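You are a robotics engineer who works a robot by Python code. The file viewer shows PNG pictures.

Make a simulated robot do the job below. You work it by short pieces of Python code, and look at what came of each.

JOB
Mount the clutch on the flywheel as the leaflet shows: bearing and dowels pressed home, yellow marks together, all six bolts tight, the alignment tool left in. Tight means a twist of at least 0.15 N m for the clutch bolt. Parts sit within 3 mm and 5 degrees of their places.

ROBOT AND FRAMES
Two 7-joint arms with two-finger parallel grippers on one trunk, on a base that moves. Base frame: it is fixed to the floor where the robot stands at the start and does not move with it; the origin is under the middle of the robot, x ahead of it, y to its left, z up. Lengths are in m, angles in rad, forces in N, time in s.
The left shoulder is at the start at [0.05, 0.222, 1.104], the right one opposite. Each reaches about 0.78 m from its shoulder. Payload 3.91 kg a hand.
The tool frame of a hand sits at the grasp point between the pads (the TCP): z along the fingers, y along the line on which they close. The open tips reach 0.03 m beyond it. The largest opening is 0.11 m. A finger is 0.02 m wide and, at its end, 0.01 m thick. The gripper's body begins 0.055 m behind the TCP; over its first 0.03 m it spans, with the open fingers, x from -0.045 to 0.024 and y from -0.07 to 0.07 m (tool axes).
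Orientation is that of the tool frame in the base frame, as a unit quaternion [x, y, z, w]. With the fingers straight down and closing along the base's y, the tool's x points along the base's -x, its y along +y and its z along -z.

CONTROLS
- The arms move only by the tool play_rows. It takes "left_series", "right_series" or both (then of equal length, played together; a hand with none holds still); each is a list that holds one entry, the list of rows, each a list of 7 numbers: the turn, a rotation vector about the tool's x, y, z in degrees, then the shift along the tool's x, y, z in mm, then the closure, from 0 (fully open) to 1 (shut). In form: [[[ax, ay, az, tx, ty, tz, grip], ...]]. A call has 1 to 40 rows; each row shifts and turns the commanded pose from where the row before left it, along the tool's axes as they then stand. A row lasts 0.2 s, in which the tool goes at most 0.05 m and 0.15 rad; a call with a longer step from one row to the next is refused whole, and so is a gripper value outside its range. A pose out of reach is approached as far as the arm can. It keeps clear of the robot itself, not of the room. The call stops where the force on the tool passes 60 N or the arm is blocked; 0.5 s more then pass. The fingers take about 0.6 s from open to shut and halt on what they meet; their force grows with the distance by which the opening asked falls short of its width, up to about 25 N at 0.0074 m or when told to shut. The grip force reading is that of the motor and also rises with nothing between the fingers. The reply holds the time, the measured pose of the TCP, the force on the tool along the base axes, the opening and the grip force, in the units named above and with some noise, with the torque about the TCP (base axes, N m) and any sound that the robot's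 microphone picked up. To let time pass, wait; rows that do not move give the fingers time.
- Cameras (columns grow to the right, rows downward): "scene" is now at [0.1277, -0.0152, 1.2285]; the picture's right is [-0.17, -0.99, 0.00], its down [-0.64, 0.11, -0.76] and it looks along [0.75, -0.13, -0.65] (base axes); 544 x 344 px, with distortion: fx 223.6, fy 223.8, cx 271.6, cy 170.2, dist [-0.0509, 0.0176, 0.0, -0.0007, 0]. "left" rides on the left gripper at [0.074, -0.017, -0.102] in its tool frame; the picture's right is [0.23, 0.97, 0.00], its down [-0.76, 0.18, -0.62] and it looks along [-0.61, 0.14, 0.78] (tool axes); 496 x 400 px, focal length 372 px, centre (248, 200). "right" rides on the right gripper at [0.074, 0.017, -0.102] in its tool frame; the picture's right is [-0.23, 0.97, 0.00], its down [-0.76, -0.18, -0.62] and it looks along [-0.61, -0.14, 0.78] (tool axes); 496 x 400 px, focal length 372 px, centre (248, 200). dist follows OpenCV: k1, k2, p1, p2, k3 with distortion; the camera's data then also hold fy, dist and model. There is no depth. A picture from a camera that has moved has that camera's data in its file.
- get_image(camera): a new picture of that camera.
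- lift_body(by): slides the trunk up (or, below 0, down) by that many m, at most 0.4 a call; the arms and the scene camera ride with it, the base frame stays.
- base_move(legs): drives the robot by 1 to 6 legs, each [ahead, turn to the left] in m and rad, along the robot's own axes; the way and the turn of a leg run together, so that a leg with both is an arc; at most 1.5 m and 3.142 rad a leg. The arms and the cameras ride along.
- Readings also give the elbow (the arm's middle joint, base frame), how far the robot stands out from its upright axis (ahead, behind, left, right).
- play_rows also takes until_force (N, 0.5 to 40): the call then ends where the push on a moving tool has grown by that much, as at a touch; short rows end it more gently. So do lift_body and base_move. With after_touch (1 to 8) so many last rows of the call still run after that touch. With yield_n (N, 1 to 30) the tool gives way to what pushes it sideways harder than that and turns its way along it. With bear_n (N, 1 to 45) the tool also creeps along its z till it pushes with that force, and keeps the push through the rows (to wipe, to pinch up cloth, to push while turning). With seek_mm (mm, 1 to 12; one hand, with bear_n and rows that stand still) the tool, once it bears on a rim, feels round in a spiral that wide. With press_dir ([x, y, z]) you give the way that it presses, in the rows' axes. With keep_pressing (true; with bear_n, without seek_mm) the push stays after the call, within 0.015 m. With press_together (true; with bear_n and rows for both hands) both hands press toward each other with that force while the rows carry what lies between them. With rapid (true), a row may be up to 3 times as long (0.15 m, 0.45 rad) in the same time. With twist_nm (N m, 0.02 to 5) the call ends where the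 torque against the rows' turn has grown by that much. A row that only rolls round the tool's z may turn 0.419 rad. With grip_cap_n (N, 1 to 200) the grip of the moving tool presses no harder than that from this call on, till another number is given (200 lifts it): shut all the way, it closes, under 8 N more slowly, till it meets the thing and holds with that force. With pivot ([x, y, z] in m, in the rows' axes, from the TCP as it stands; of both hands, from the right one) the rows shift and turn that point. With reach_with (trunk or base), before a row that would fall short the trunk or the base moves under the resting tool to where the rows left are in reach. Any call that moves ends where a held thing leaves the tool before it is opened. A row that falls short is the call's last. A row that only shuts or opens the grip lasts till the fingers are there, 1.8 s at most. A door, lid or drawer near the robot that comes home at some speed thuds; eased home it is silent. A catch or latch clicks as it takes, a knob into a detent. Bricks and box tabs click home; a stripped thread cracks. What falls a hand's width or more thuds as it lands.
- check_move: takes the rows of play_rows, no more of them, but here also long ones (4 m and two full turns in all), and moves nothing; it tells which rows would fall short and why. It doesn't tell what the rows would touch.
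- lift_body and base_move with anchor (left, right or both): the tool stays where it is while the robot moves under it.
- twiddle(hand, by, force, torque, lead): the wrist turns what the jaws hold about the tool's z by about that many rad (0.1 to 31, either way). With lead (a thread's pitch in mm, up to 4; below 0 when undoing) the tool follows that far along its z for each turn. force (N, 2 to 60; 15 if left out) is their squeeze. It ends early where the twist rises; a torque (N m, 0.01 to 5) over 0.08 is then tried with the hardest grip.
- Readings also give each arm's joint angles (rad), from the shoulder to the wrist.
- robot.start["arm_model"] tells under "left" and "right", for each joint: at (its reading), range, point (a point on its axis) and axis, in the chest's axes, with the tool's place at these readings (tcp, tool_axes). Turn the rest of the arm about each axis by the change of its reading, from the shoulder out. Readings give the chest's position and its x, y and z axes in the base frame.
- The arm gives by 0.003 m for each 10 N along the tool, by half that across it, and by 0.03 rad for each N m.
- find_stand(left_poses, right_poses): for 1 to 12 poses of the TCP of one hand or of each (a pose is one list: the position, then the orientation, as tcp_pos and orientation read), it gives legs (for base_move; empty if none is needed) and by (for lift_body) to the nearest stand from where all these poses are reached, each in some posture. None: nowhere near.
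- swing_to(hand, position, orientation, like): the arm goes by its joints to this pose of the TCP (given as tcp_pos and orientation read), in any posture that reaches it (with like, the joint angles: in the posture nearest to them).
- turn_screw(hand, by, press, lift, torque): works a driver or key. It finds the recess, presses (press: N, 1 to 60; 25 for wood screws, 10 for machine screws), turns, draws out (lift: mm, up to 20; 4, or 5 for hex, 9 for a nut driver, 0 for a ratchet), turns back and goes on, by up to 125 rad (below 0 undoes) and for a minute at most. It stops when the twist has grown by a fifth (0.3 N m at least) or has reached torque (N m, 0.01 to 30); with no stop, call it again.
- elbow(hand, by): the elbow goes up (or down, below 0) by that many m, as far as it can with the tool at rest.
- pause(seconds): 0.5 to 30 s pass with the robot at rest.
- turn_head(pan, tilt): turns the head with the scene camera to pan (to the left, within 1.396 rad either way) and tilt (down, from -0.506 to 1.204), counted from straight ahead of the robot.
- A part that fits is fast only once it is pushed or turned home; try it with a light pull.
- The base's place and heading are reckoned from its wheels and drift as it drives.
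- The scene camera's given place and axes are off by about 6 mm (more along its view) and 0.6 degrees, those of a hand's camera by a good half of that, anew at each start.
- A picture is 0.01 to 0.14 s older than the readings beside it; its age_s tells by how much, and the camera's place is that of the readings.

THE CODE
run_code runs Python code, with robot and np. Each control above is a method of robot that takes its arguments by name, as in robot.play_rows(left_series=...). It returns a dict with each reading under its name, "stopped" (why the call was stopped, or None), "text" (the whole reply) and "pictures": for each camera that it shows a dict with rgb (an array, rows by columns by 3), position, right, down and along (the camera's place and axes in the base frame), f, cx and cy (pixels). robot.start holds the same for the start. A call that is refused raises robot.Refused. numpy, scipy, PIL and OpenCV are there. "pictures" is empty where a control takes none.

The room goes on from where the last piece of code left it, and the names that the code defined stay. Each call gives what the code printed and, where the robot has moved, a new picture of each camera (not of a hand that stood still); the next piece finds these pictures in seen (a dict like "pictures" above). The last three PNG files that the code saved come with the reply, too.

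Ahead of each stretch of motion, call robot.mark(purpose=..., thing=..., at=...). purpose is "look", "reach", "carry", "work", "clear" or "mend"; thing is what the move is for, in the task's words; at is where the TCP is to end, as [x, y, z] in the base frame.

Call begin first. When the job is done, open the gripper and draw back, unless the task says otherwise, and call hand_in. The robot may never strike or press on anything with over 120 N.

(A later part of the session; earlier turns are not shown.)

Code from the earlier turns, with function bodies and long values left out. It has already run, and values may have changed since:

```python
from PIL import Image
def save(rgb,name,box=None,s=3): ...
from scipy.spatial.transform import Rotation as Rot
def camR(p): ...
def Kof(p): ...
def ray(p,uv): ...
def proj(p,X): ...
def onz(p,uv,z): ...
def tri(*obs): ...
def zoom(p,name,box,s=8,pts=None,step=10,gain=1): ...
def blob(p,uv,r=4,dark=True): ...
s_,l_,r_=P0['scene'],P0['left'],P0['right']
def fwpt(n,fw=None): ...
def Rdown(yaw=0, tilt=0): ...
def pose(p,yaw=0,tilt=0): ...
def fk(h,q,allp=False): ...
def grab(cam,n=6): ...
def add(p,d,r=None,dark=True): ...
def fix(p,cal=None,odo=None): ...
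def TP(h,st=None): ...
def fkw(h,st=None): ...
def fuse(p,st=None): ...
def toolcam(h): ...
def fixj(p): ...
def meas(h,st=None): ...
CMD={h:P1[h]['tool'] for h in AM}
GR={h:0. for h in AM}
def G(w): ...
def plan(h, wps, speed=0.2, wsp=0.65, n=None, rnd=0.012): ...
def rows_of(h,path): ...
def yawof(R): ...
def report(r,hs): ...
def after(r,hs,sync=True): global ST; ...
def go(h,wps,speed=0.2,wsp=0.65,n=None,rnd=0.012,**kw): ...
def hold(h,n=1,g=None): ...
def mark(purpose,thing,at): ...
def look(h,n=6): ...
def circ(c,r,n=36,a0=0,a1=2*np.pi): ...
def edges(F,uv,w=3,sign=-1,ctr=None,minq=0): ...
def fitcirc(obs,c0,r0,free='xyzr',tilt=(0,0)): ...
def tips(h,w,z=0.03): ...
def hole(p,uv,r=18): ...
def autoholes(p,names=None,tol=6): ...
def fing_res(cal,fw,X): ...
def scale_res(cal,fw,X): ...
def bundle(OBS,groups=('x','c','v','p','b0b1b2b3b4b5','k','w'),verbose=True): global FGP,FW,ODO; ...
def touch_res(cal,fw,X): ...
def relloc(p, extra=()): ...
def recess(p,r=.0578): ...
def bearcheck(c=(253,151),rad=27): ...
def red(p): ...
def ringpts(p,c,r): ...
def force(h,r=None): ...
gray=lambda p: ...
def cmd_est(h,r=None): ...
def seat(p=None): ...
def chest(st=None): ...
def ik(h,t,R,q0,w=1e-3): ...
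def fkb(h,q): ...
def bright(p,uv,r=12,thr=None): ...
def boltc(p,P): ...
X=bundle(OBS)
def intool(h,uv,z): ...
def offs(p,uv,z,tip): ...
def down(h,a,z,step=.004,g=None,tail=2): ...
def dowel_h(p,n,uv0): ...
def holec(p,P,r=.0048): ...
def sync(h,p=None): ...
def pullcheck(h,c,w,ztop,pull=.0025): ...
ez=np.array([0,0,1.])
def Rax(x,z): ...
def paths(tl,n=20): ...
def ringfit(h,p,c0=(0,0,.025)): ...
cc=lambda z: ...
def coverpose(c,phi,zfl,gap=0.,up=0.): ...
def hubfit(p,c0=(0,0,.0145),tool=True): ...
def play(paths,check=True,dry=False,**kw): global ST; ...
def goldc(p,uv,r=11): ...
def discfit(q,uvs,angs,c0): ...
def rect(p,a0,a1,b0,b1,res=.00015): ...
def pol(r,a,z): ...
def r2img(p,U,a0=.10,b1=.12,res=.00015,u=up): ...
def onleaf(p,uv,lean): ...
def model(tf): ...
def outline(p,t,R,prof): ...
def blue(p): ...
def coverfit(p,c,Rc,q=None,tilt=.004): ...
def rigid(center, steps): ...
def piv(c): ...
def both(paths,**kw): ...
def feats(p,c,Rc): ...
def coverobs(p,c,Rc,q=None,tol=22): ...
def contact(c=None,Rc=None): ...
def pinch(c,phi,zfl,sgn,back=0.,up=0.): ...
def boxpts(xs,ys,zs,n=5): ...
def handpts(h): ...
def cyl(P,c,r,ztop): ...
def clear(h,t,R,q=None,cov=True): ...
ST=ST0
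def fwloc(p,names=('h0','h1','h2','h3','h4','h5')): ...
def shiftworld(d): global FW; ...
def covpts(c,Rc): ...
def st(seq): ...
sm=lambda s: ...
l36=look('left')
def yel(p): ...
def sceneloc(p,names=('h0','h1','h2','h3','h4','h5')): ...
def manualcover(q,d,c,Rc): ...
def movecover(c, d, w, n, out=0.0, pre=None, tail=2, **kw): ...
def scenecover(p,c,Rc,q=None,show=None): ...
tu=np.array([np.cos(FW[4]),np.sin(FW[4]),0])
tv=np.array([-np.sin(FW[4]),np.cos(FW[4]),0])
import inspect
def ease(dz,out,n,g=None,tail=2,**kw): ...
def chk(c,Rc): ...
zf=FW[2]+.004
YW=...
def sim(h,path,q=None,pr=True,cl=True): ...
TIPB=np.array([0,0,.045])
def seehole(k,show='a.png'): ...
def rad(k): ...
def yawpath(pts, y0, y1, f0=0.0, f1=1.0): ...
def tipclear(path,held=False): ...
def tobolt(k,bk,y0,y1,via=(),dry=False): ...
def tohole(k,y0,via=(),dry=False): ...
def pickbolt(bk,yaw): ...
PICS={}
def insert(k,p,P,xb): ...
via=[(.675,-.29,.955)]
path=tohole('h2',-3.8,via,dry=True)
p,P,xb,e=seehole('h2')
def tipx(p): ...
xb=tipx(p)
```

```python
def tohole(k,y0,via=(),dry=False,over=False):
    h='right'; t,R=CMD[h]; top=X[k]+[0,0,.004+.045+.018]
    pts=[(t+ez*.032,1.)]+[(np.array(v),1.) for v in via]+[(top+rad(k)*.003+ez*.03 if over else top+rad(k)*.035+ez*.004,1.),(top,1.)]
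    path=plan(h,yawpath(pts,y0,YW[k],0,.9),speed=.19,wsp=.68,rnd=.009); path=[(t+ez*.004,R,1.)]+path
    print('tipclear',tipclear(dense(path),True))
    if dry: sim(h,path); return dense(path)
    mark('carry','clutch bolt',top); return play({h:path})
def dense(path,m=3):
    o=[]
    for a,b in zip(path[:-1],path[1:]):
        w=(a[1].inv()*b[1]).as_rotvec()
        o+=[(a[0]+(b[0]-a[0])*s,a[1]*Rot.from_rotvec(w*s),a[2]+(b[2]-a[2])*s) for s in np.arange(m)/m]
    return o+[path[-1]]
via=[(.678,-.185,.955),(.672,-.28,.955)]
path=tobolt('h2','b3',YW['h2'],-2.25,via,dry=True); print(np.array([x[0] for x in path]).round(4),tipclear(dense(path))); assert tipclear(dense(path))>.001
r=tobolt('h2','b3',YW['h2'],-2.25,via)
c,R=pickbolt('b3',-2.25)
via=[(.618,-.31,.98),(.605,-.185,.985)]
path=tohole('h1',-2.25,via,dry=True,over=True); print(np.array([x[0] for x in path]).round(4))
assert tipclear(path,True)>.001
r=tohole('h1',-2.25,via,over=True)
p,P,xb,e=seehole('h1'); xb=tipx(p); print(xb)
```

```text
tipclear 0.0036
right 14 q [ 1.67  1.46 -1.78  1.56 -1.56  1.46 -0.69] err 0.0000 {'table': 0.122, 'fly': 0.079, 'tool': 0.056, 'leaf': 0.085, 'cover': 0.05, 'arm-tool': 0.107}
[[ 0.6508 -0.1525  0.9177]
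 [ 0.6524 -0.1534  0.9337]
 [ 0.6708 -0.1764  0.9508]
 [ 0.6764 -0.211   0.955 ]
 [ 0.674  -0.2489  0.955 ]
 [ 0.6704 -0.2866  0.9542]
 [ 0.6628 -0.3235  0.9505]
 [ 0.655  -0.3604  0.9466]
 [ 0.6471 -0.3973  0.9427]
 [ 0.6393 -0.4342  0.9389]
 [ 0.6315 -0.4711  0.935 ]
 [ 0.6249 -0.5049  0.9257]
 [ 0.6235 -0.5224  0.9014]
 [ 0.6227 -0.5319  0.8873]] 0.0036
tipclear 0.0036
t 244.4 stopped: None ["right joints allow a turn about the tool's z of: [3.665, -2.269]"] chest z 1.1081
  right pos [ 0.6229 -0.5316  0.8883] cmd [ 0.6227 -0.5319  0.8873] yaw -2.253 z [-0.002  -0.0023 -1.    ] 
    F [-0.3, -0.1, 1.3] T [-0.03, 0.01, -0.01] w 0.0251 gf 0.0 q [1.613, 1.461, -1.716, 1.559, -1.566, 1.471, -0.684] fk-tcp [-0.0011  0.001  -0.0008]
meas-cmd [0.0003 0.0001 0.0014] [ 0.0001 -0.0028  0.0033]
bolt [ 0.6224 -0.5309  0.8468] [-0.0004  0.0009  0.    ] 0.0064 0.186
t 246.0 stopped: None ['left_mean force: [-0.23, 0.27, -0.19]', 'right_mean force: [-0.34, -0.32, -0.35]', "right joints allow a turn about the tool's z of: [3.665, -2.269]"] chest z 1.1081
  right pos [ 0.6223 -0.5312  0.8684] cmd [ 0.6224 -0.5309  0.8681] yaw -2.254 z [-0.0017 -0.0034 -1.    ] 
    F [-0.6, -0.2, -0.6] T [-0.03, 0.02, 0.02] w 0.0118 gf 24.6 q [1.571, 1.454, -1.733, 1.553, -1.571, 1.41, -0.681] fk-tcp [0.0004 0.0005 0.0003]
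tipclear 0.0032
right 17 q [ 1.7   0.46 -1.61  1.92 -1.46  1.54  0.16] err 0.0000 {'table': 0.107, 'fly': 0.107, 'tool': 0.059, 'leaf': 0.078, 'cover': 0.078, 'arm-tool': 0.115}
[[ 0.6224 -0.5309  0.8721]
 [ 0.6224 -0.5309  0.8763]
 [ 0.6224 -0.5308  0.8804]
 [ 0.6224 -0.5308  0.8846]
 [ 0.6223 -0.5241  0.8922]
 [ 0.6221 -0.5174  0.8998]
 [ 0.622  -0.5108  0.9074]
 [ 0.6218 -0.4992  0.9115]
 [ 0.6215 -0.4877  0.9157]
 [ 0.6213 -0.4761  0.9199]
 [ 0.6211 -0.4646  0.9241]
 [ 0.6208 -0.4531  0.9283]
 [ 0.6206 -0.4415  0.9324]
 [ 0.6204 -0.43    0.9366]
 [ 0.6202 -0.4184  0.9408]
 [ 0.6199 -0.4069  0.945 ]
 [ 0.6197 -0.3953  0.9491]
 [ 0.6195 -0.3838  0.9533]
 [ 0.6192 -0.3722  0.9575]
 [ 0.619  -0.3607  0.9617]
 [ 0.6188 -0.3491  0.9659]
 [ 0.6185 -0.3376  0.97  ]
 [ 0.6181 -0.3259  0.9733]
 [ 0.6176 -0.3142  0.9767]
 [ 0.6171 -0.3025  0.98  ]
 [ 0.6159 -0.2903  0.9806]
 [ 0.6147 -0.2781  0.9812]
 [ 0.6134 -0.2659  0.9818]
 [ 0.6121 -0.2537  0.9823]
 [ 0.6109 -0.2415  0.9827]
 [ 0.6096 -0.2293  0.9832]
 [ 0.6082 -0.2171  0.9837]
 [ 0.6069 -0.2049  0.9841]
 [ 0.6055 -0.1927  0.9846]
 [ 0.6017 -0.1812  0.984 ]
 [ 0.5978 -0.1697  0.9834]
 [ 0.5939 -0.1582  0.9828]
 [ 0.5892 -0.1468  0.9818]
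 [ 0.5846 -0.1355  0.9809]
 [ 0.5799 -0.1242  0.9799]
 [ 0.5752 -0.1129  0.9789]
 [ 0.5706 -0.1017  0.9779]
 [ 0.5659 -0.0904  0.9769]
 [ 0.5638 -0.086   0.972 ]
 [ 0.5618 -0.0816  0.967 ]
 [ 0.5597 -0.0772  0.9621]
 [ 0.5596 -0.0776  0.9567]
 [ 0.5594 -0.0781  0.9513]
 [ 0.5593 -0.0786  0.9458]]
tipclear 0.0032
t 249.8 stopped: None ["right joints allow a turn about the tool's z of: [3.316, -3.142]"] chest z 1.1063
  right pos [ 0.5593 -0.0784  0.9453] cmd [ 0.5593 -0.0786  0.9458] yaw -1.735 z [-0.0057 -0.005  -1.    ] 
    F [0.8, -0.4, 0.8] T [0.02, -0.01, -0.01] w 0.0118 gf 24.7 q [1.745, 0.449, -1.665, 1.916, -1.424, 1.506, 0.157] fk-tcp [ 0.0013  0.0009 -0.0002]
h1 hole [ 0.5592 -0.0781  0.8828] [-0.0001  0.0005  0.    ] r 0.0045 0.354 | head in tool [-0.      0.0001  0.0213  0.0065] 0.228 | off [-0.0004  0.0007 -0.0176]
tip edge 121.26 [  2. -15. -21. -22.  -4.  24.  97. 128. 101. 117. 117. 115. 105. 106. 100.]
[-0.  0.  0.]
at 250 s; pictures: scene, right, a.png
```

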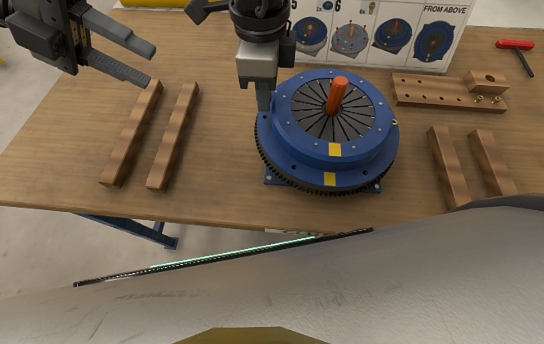

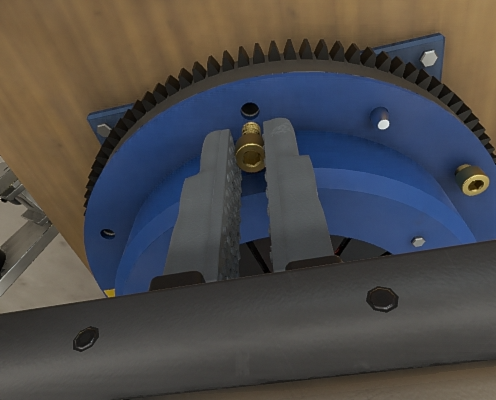

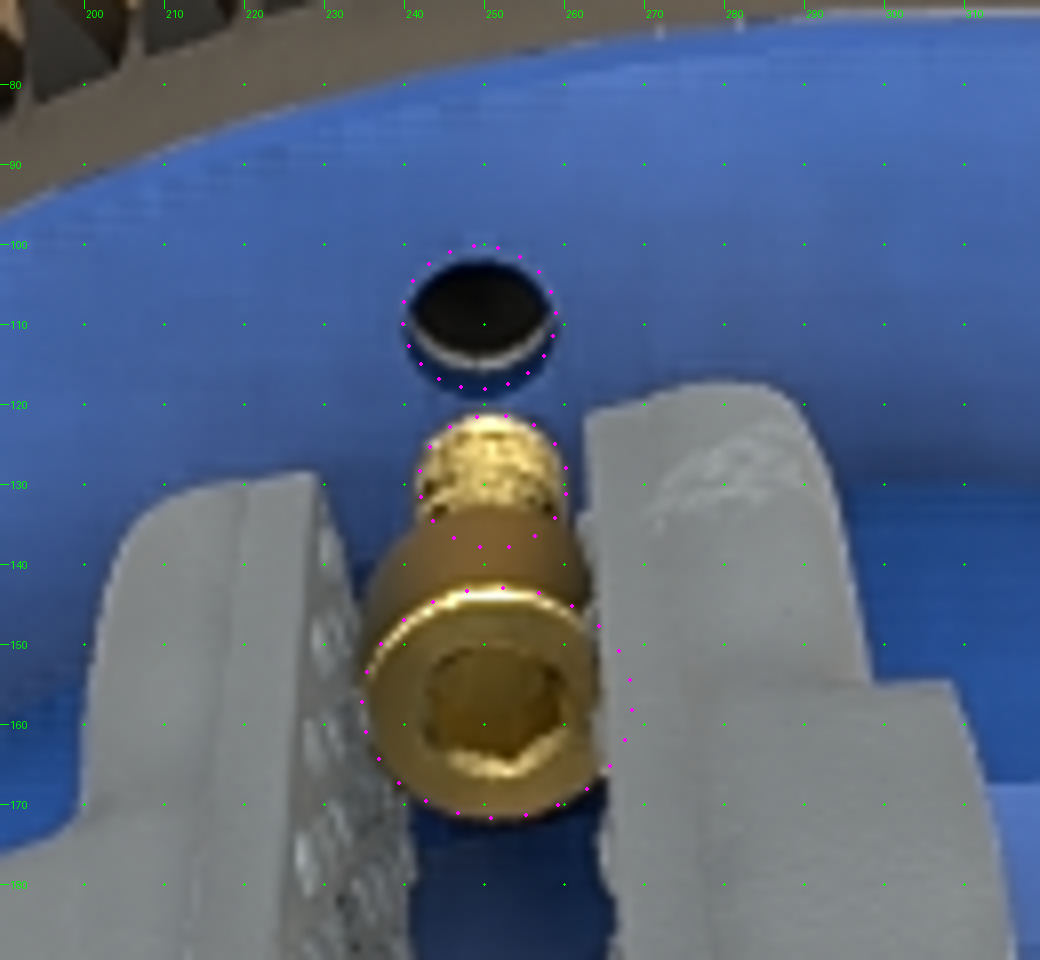

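```python
top=insert('h1',p,X['h1']+[0,0,.004],xb); assert top<.0152
via=[X['h1']+[.002,.002,.088],(.603,-.18,.972),(.612,-.30,.968)]
path=tobolt('h1','b4',YW['h1'],-1.2,via,dry=True); print(tipclear(dense(path))); assert tipclear(dense(path))>.001
r=tobolt('h1','b4',YW['h1'],-1.2,via)
c,R=pickbolt('b4',-1.2)
via=[(.53,-.335,.98),(.475,-.20,.985)]
path=tohole('h0',-1.2,via,dry=True,over=True)
assert tipclear(path,True)>.001
r=tohole('h0',-1.2,via,over=True)
p,P,xb,e=seehole('h0'); xb=tipx(p); print(xb)
Image.fromarray(np.asarray(PICS['b4']['rgb']).astype(np.uint8)).resize((1240,1000),Image.BICUBIC).save('b.png')
```

```text
t 252.0 stopped: stopped in row 8 (right hand): the force on the tool changed by as much as was asked; the commanded pose now lies on the row's line, as far along as the tool got ["right joints allow a turn about the tool's z of: [2.793, -3.142]", "stopped in row 8 (right hand): the force on the tool changed by as much as was asked; the commanded pose now lies on the row's line, as far along as the tool got"] chest z 1.1062
  right pos [ 0.5592 -0.0782  0.9173] cmd [ 0.5592 -0.0784  0.9173] yaw -1.735 z [-0.0027 -0.0063 -1.    ] 
    F [0.9, -0.4, 0.0] T [0.0, -0.05, 0.03] w 0.0118 gf 25.3 q [1.696, 0.443, -1.703, 1.922, -1.489, 1.466, 0.168] fk-tcp [0.0006 0.0019 0.0006]
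head top over flange 0.0134
tipclear 0.0029
right 17 q [ 1.66  1.5  -1.76  1.46 -1.55  1.47 -1.87] err 0.0000 {'table': 0.122, 'fly': 0.079, 'tool': 0.047, 'leaf': 0.076, 'cover': 0.049, 'arm-tool': 0.095}
0.0024
tipclear 0.0029
t 256.1 stopped: None ["right joints allow a turn about the tool's z of: [4.712, -1.047]"] chest z 1.1061
  right pos [ 0.6154 -0.5704  0.8891] cmd [ 0.6166 -0.5713  0.8873] yaw -1.201 z [ 0.0005 -0.0035 -1.    ] 
    F [0.3, 0.1, -0.4] T [0.01, -0.02, 0.03] w 0.0251 gf 0.1 q [1.569, 1.499, -1.658, 1.47, -1.566, 1.482, -1.862] fk-tcp [ 0.0015 -0.0002 -0.0001]
meas-cmd [-0.0007  0.0009  0.002 ] [ 0.0008 -0.0029  0.0008]
bolt [ 0.6165 -0.5709  0.8468] [-0.0001  0.0005  0.    ] 0.0063 0.153
t 257.8 stopped: None ['left_mean force: [0.12, 0.3, -0.13]', 'right_mean force: [0.19, 0.25, 0.17]', "right joints allow a turn about the tool's z of: [4.712, -1.047]"] chest z 1.1061
  right pos [ 0.6154 -0.571   0.8678] cmd [ 0.6165 -0.5709  0.8681] yaw -1.201 z [-0.0022 -0.0024 -1.    ] 
    F [-0.9, -0.1, 0.3] T [0.04, -0.02, 0.01] w 0.0117 gf 25.1 q [1.525, 1.491, -1.679, 1.459, -1.56, 1.421, -1.864] fk-tcp [0.0001 0.     0.0009]
tipclear 0.0032
right 17 q [ 1.71  0.57 -1.57  2.38 -1.44  1.54 -0.54] err 0.0000 {'table': 0.107, 'fly': 0.122, 'tool': 0.059, 'leaf': 0.069, 'cover': 0.078, 'arm-tool': 0.124}
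tipclear 0.0032
t 261.7 stopped: None ["right joints allow a turn about the tool's z of: [4.538, -2.443]"] chest z 1.1061
  right pos [ 0.4498 -0.1188  0.9456] cmd [ 0.4499 -0.1201  0.9458] yaw -0.689 z [ 0.0002  0.0011 -1.    ] 
    F [0.5, -0.5, 0.4] T [-0.01, -0.01, -0.04] w 0.0117 gf 24.4 q [1.784, 0.562, -1.639, 2.375, -1.412, 1.473, -0.545] fk-tcp [ 0.0003 -0.0001 -0.0001]
h0 hole [ 0.45   -0.1199  0.8828] [0.0001 0.0002 0.    ] r 0.0044 0.185 | head in tool [-0.0002  0.0002  0.0213  0.0064] 0.145 | off [-0.     -0.0007 -0.0179]
tip edge 121.7 [  5.  -7. -14. -17. -14.   9.  52.  89. 107. 111. 111.  92.  99.  99. 100.]
[-0.0002  0.      0.    ]
at 262 s; pictures: scene, right, a.png, b.png
```

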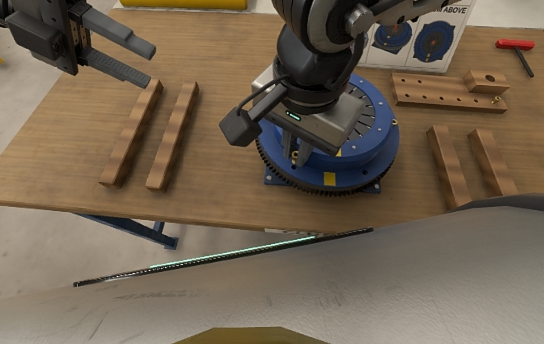

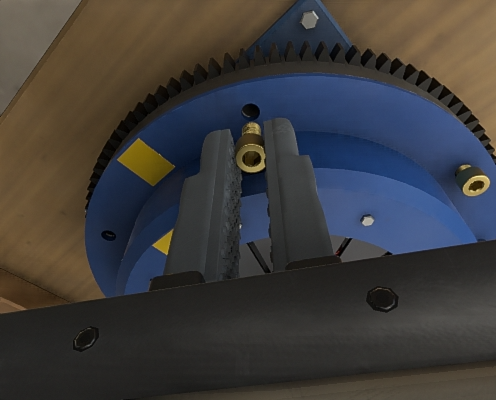

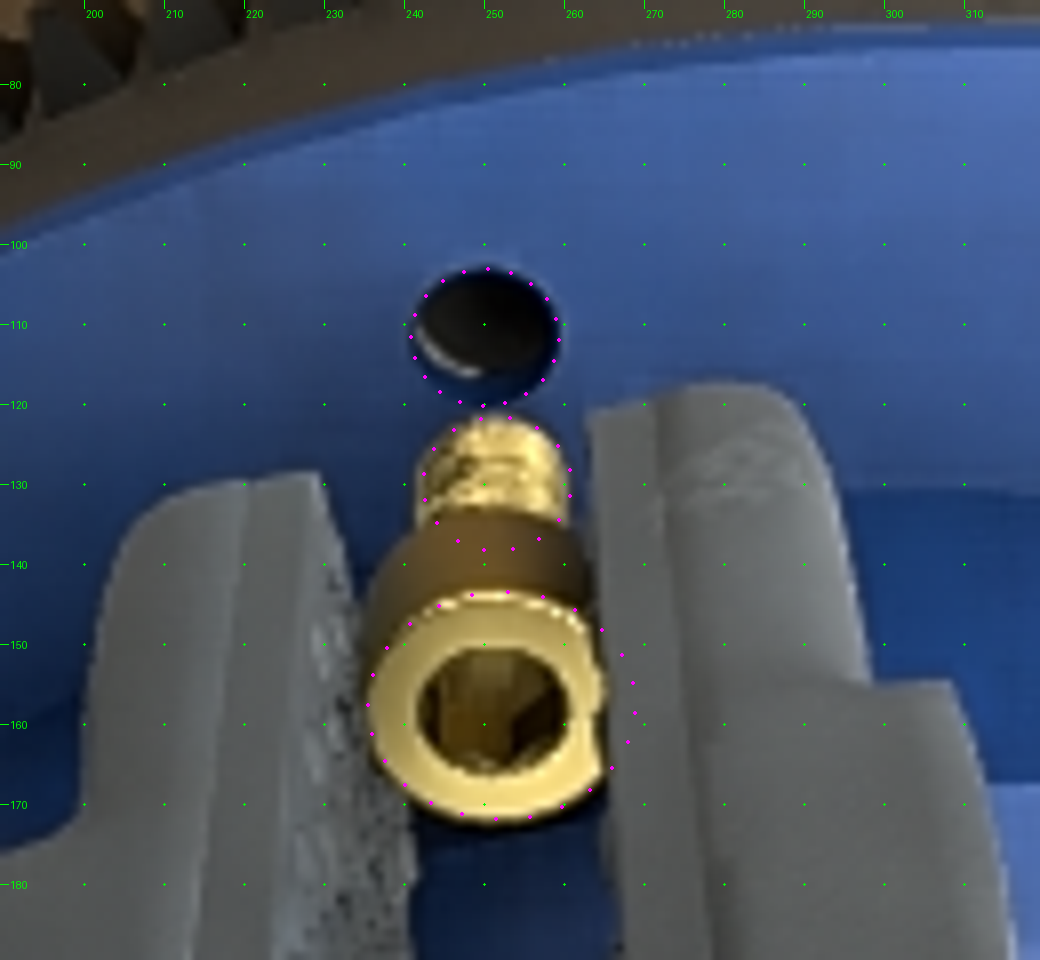

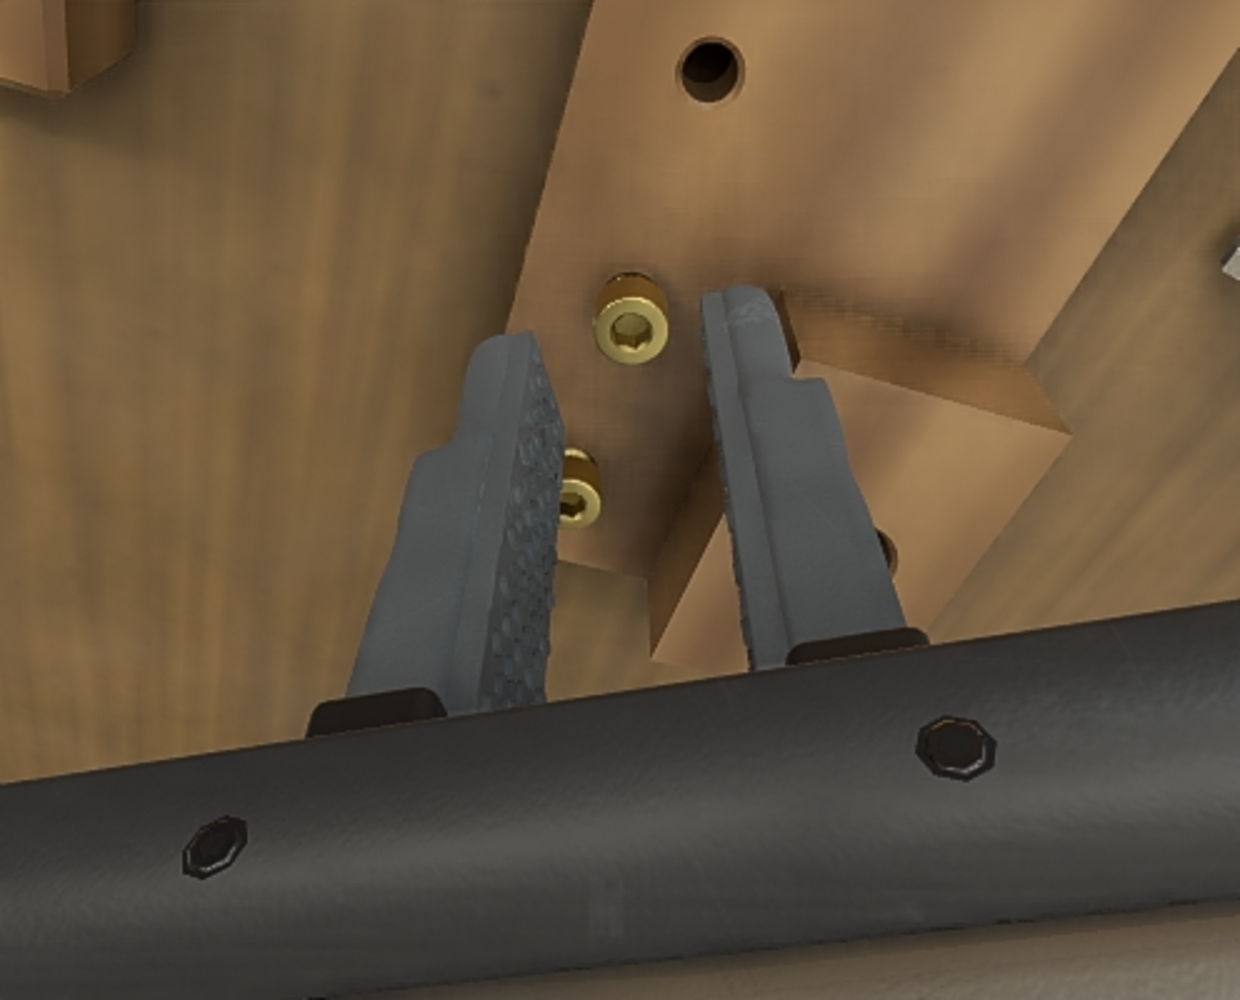

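```python
top=insert('h0',p,P,xb); assert top<.0152
via=[X['h0']+[-.002,.001,.086],(.475,-.20,.972),(.53,-.335,.966)]
path=tobolt('h0','b5',YW['h0'],-.6,via,dry=True); print(tipclear(dense(path))); assert tipclear(dense(path))>.001
r=tobolt('h0','b5',YW['h0'],-.6,via)
c,R=pickbolt('b5',-.6)
via=[(.45,-.33,.95)]
path=tohole('h5',-.6,via,dry=True); 
q=np.array(ST['right_joint angles'])
for x in path[::3]: q,e=ik('right',x[0],x[1],q); print(x[0].round(3),q.round(2),round(e,4))
```

```text
t 263.9 stopped: stopped in row 9 (right hand): the force on the tool changed by as much as was asked; the commanded pose now lies on the row's line, as far along as the tool got ["right joints allow a turn about the tool's z of: [3.491, -2.443]", "stopped in row 9 (right hand): the force on the tool changed by as much as was asked; the commanded pose now lies on the row's line, as far along as the tool got"] chest z 1.1061
  right pos [ 0.4503 -0.1194  0.9176] cmd [ 0.4499 -0.12    0.9176] yaw -0.690 z [-0.002  -0.0012 -1.    ] 
    F [0.3, -0.3, 0.0] T [-0.03, -0.01, 0.02] w 0.0117 gf 24.7 q [1.724, 0.555, -1.702, 2.381, -1.515, 1.443, -0.529] fk-tcp [-0.0006  0.0001  0.0006]
head top over flange 0.0141
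tipclear 0.0029
right 18 q [ 1.65  1.51 -1.75  1.34 -1.54  1.47 -2.6 ] err 0.0000 {'table': 0.122, 'fly': 0.094, 'tool': 0.046, 'leaf': 0.088, 'cover': 0.05, 'arm-tool': 0.105}
0.0024
tipclear 0.0029
t 268.1 stopped: None ["right joints allow a turn about the tool's z of: [5.585, -0.349]"] chest z 1.1066
  right pos [ 0.6092 -0.6117  0.8887] cmd [ 0.61   -0.6108  0.8872] yaw -0.607 z [-0.0038  0.0019 -1.    ] 
    F [-0.3, 0.0, -0.1] T [-0.01, -0.01, -0.01] w 0.0246 gf 0.1 q [1.518, 1.51, -1.611, 1.337, -1.552, 1.484, -2.601] fk-tcp [ 0.0003 -0.0002 -0.0015]
meas-cmd [-0.001  -0.0011  0.0016] [-0.0002  0.0038  0.0066]
bolt [ 0.6099 -0.6109  0.8467] [-0.0001 -0.0001  0.    ] 0.0063 0.144
t 269.7 stopped: None ['left_mean force: [-0.25, 0.16, 0.0]', 'right_mean force: [-0.16, 0.14, -0.03]', "right joints allow a turn about the tool's z of: [5.585, -0.349]"] chest z 1.1066
  right pos [ 0.6099 -0.6106  0.8688] cmd [ 0.6099 -0.6109  0.868 ] yaw -0.598 z [-0.0023 -0.0009 -1.    ] 
    F [0.8, -0.1, -0.3] T [0.0, 0.0, 0.03] w 0.0123 gf 24.8 q [1.477, 1.501, -1.632, 1.333, -1.541, 1.421, -2.606] fk-tcp [ 0.001   0.0007 -0.0004]
tipclear 0.0032
right 16 q [ 2.43  0.9  -2.32  2.51 -1.23  1.19 -2.05] err 0.0549 {'table': 0.107, 'fly': 0.108, 'tool': 0.061, 'leaf': 0.08, 'cover': 0.074, 'arm-tool': 0.131}
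[ 0.61  -0.611  0.872] [ 1.48  1.51 -1.63  1.34 -1.54  1.43 -2.6 ] 0.0
[ 0.61  -0.611  0.884] [ 1.5   1.51 -1.61  1.34 -1.55  1.47 -2.6 ] 0.0
[ 0.6   -0.594  0.903] [ 1.54  1.56 -1.58  1.46 -1.57  1.53 -2.58] 0.0
[ 0.583 -0.563  0.909] [ 1.54  1.62 -1.57  1.63 -1.57  1.54 -2.55] 0.0
[ 0.565 -0.532  0.914] [ 1.55  1.66 -1.56  1.79 -1.57  1.56 -2.52] 0.0
[ 0.548 -0.501  0.92 ] [ 1.56  1.7  -1.55  1.94 -1.57  1.58 -2.49] 0.0
[ 0.53  -0.471  0.925] [ 1.57  1.72 -1.54  2.08 -1.56  1.6  -2.46] 0.0
[ 0.512 -0.44   0.93 ] [ 1.58  1.73 -1.53  2.2  -1.54  1.61 -2.42] 0.0
[ 0.495 -0.409  0.936] [ 1.59  1.72 -1.51  2.32 -1.52  1.63 -2.38] 0.0
[ 0.477 -0.378  0.941] [ 1.61  1.69 -1.49  2.43 -1.49  1.65 -2.32] 0.0
[ 0.46  -0.347  0.947] [ 1.66  1.62 -1.51  2.51 -1.45  1.66 -2.25] 0.0026
[ 0.442 -0.317  0.95 ] [ 1.98  1.49 -1.81  2.51 -1.38  1.65 -2.2 ] 0.0232
[ 0.423 -0.286  0.95 ] [ 2.32  1.29 -2.18  2.51 -1.29  1.51 -2.15] 0.0417
[ 0.405 -0.256  0.95 ] [ 2.41  1.03 -2.27  2.51 -1.19  1.33 -2.1 ] 0.0549
[ 0.416 -0.241  0.948] [ 2.41  0.93 -2.29  2.51 -1.2   1.23 -2.07] 0.0428
[ 0.431 -0.236  0.946] [ 2.43  0.9  -2.32  2.51 -1.23  1.19 -2.05] 0.0297
at 270 s; pictures: scene, right
```

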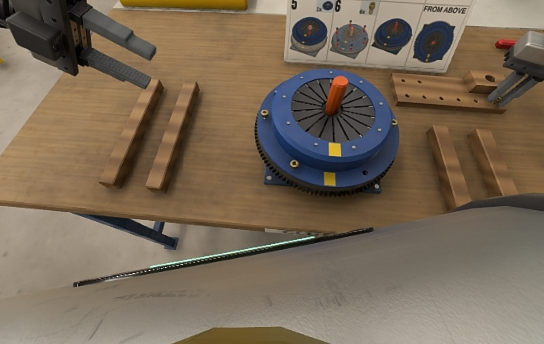

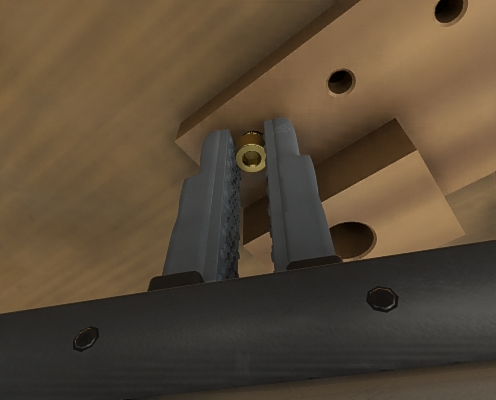

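```python
S0=robot.start['pictures']; print(S0.keys(), robot.start['text'][:1500])
Image.fromarray(np.asarray(S0['scene']['rgb']).astype(np.uint8)).resize((1632,1032),Image.BICUBIC).save('a.png')
pl=look('left')
Image.fromarray(np.hstack([S0['left']['rgb'],S0['right']['rgb'],pl['rgb']]).astype(np.uint8)).resize((1984,533),Image.BICUBIC).save('b.png')
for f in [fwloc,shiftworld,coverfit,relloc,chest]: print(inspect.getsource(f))
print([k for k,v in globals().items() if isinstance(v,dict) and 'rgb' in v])
```

```text
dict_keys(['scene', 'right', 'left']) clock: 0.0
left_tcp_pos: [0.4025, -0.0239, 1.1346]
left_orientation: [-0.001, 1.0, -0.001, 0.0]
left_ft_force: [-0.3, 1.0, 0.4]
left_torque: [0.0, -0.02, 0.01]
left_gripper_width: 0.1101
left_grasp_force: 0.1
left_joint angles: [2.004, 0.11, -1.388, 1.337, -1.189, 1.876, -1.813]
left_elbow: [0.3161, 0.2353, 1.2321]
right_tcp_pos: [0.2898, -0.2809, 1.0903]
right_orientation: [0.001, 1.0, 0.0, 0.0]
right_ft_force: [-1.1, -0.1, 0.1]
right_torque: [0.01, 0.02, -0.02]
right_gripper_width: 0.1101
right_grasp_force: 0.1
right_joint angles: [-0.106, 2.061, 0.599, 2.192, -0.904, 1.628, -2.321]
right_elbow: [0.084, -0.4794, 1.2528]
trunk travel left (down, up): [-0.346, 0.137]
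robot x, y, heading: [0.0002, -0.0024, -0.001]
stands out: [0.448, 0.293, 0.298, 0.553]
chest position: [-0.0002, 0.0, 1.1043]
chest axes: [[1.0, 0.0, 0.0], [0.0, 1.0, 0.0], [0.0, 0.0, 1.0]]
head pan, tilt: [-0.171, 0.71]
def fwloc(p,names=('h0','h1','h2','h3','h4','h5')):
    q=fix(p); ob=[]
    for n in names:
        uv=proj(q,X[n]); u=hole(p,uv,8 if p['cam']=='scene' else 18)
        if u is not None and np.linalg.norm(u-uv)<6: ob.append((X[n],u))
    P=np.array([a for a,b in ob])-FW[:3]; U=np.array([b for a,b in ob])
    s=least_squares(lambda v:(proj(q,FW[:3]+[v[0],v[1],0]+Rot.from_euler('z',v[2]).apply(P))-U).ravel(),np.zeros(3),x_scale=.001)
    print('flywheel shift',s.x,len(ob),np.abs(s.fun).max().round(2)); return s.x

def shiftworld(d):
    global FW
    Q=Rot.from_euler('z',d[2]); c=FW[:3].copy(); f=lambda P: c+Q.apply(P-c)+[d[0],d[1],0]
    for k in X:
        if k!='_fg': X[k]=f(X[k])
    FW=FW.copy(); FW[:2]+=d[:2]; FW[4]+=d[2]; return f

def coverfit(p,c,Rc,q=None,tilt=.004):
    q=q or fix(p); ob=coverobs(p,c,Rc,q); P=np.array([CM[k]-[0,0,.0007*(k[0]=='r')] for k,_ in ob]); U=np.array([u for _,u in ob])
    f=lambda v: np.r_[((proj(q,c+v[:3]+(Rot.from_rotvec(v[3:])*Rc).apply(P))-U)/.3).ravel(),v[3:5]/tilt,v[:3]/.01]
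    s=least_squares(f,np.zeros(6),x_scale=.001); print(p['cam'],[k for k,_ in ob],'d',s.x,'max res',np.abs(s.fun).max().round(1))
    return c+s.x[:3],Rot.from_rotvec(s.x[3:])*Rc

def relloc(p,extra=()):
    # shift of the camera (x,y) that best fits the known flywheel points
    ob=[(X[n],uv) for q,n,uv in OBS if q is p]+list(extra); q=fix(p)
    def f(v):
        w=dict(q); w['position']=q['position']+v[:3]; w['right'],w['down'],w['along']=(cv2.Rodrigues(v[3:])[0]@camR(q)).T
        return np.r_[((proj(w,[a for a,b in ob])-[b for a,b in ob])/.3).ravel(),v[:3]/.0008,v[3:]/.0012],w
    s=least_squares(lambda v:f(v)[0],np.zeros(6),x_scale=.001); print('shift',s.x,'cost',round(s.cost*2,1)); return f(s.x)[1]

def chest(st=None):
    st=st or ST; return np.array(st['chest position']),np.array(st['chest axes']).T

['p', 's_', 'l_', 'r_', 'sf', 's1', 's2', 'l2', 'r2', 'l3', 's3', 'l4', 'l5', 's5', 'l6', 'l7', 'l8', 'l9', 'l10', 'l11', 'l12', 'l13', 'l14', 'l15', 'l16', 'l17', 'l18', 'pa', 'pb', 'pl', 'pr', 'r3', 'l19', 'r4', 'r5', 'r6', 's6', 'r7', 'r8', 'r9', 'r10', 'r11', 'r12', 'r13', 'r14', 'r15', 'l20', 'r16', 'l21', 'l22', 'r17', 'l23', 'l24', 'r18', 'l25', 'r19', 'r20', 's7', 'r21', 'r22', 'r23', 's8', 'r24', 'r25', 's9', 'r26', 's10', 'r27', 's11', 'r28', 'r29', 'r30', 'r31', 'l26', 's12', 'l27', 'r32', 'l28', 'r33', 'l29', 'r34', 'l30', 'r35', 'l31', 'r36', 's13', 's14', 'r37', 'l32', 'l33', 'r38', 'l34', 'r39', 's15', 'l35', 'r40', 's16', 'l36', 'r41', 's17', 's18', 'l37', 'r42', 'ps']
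at 270 s; pictures: a.png, b.png
```

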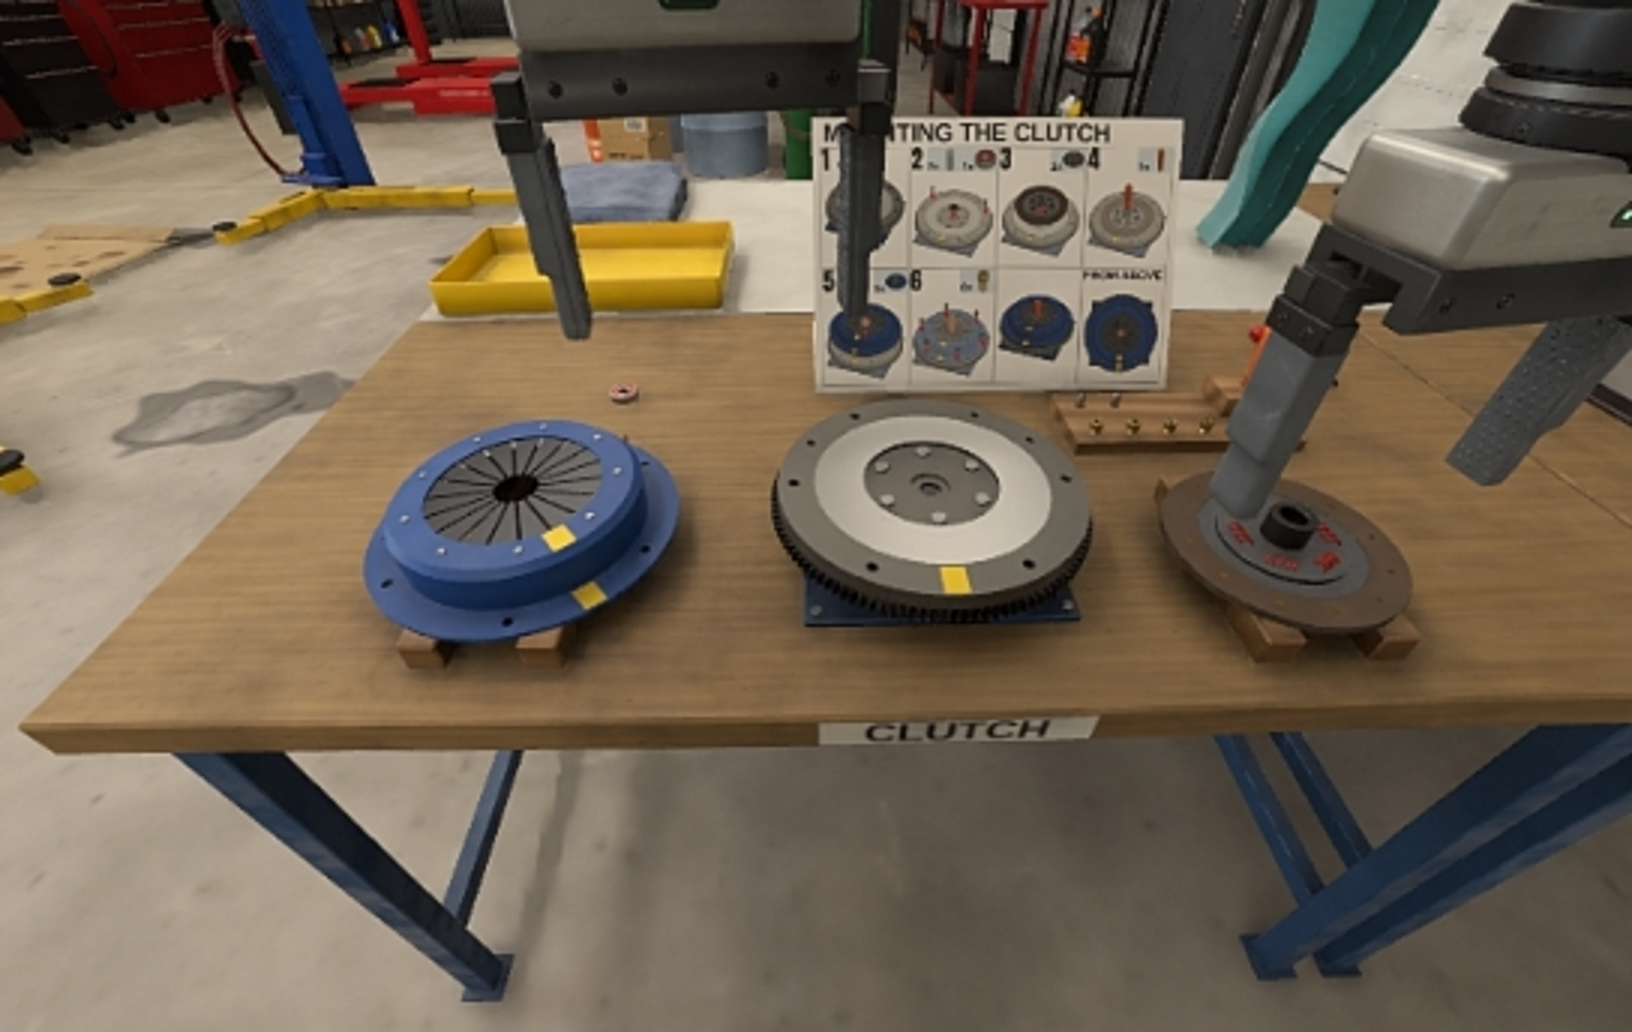

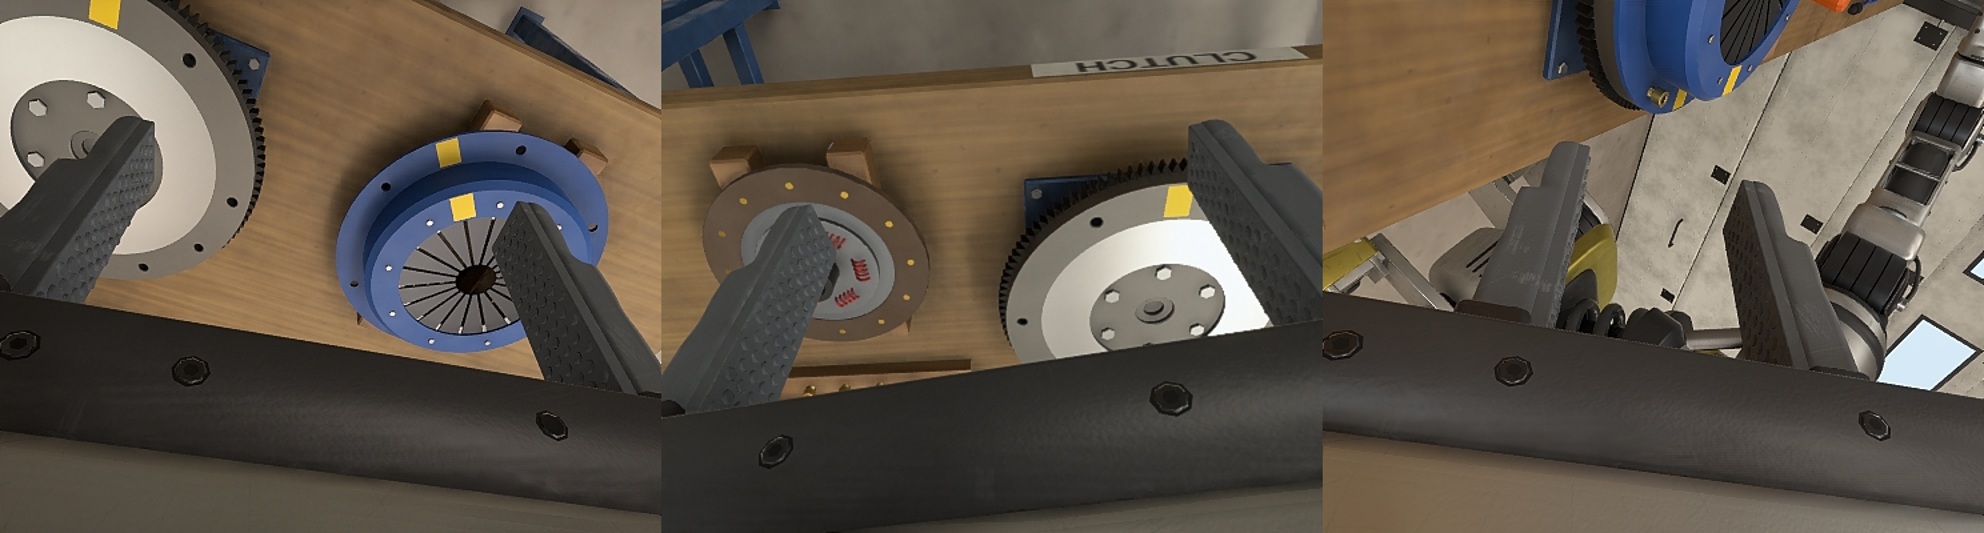

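```python
def uv_(P): P=np.array(P); return np.round([P@tu,P@tv,P[2]],3)
s0=dict(s_); print(s0['position'], S0['scene']['position'])
for px in [(1255,978),(1295,975),(1241,936),(462,998),(503,1000)]: print('leg',uv_(onz(fix(s_),np.array(px)/3,0)))
print('edge',uv_(onz(fix(s_),(900/3,716/3),.819)))
cp,C=chest(); print('base',uv_(cp),tu,tv)
q=fix(pl); zoom(pl,'a.png',(0,60,330,290),5)
for px in [(10,190),(50,175),(100,225),(130,135),(90,160),(240,90),(228,160),(70,215),(215,130)]:
    o,d=ray(q,px); print(px,uv_(d),uv_(onz(q,px,0)))
```

```text
[ 0.1277 -0.0152  1.2285] [ 0.1277 -0.0152  1.2285]
leg [ 0.391 -0.698  0.   ]
leg [ 0.393 -0.765  0.   ]
leg [ 0.45  -0.705  0.   ]
leg [0.397 0.549 0.   ]
leg [0.394 0.483 0.   ]
edge [ 0.374 -0.063  0.819]
base [ 0.191 -0.038  1.107] [ 0.9871 -0.1603  0.    ] [0.1603 0.9871 0.    ]
(10, 190) [-0.68  -0.328 -0.656] [-0.477 -0.24   0.   ]
(50, 175) [-0.66  -0.41  -0.629] [-0.49  -0.399  0.   ]
(100, 225) [-0.749 -0.441 -0.495] [-0.98  -0.653  0.   ]
(130, 135) [-0.577 -0.59  -0.564] [-0.463 -0.816  0.   ]
(90, 160) [-0.633 -0.495 -0.595] [-0.505 -0.59   0.   ]
(240, 90) [-0.429 -0.805 -0.41 ] [-0.484 -1.781  0.   ]
(228, 160) [-0.585 -0.732 -0.349] [-1.149 -1.922  0.   ]
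(70, 215) [-0.731 -0.401 -0.552] [-0.779 -0.478  0.   ]
(215, 130) [-0.53  -0.739 -0.415] [-0.731 -1.593  0.   ]
at 270 s; pictures: a.png
```

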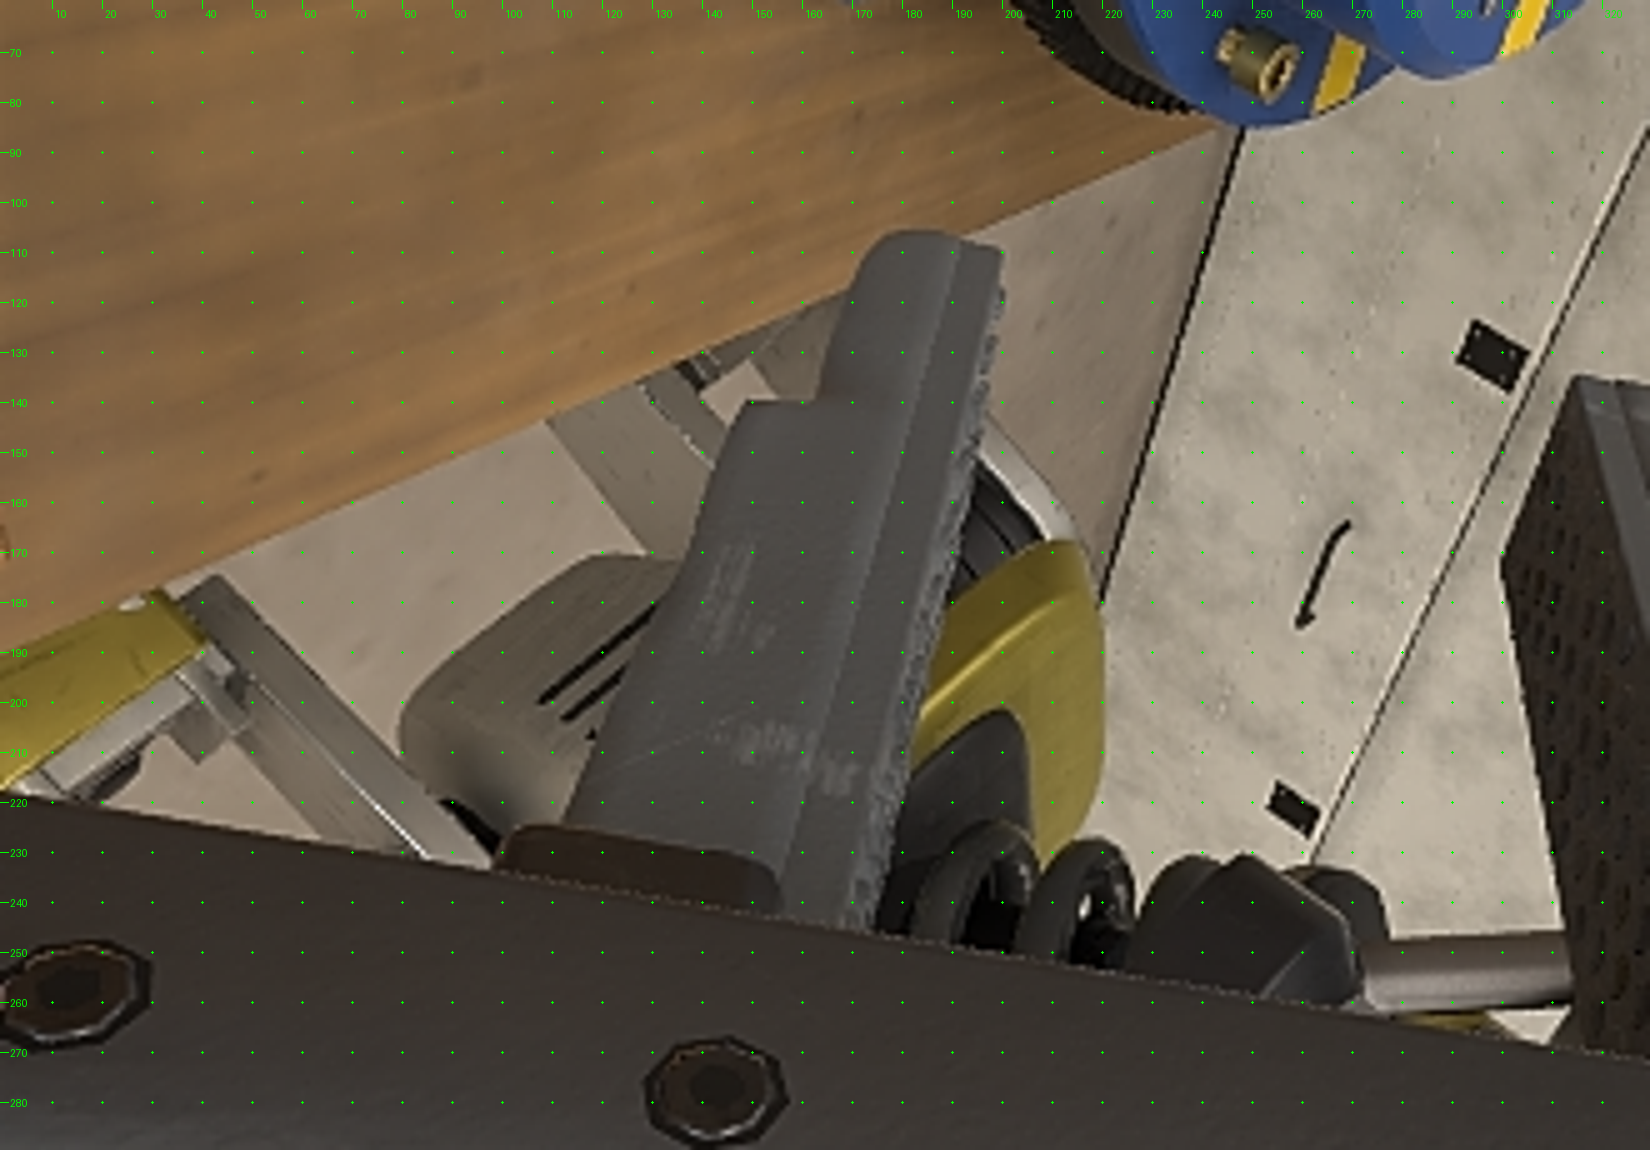

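```python
names=[k for k,v in globals().items() if isinstance(v,dict) and 'rgb' in v and 'position' in v and v.get('cam') in('left','right')]
T=np.array([-.6*tu-.6*tv+ez*.3])
sel=[]
for k in names:
    v=globals()[k]; q=fix(v); u=proj(q,T)[0]
    if (T[0]-q['position'])@q['along']>0 and -30<u[0]<520 and -30<u[1]<290: sel.append(k); print(k,uv_(q['position']),u.round())
ims=[np.asarray(globals()[k]['rgb'])[:300] for k in sel[:8]]
while len(ims)%3: ims.append(ims[0]*0)
im=np.vstack([np.hstack(ims[i:i+3]) for i in range(0,len(ims),3)]).astype(np.uint8); Image.fromarray(im).resize((int(im.shape[1]*1.3),int(im.shape[0]*1.3)),Image.BICUBIC).save('a.png')
```

```text
pl [0.617 0.287 1.054] [140. 212.]
l36 [0.646 0.14  1.068] [125. 253.]
l37 [0.65  0.138 0.957] [136. 248.]
at 270 s; pictures: a.png
```

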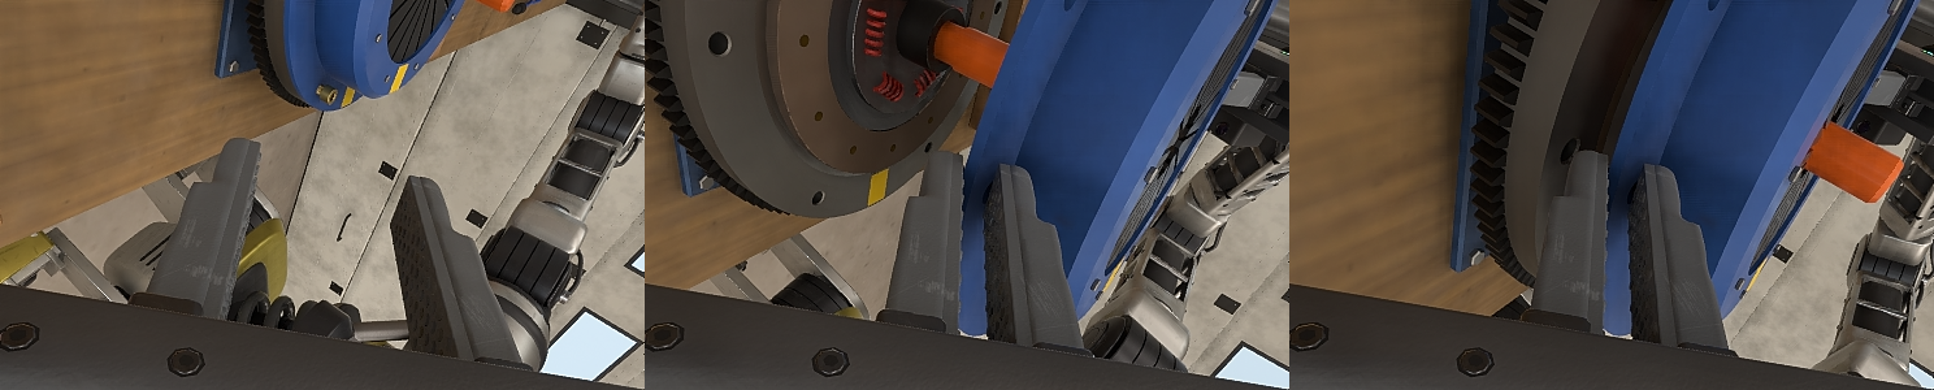

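```python
zoom(l36,'a.png',(30,150,230,270),7)
for a,b in [((214,168),(159,237)),((138,133),(74,205)),((197,145),(140,205))]:
    P_,e=tri((fix(pl),a),(fix(l36),b)); print(uv_(P_),e, (C.T@(P_-cp)).round(3))
```

```text
[ 0.218 -0.171  0.815] [0.5, 0.5] [-0.009 -0.136 -0.292]
[ 0.232 -0.12   0.686] [3.9, 3.9] [ 0.018 -0.09  -0.42 ]
[ 0.223 -0.195  0.753] [3.4, 3.4] [-0.01  -0.16  -0.354]
at 270 s; pictures: a.png
```

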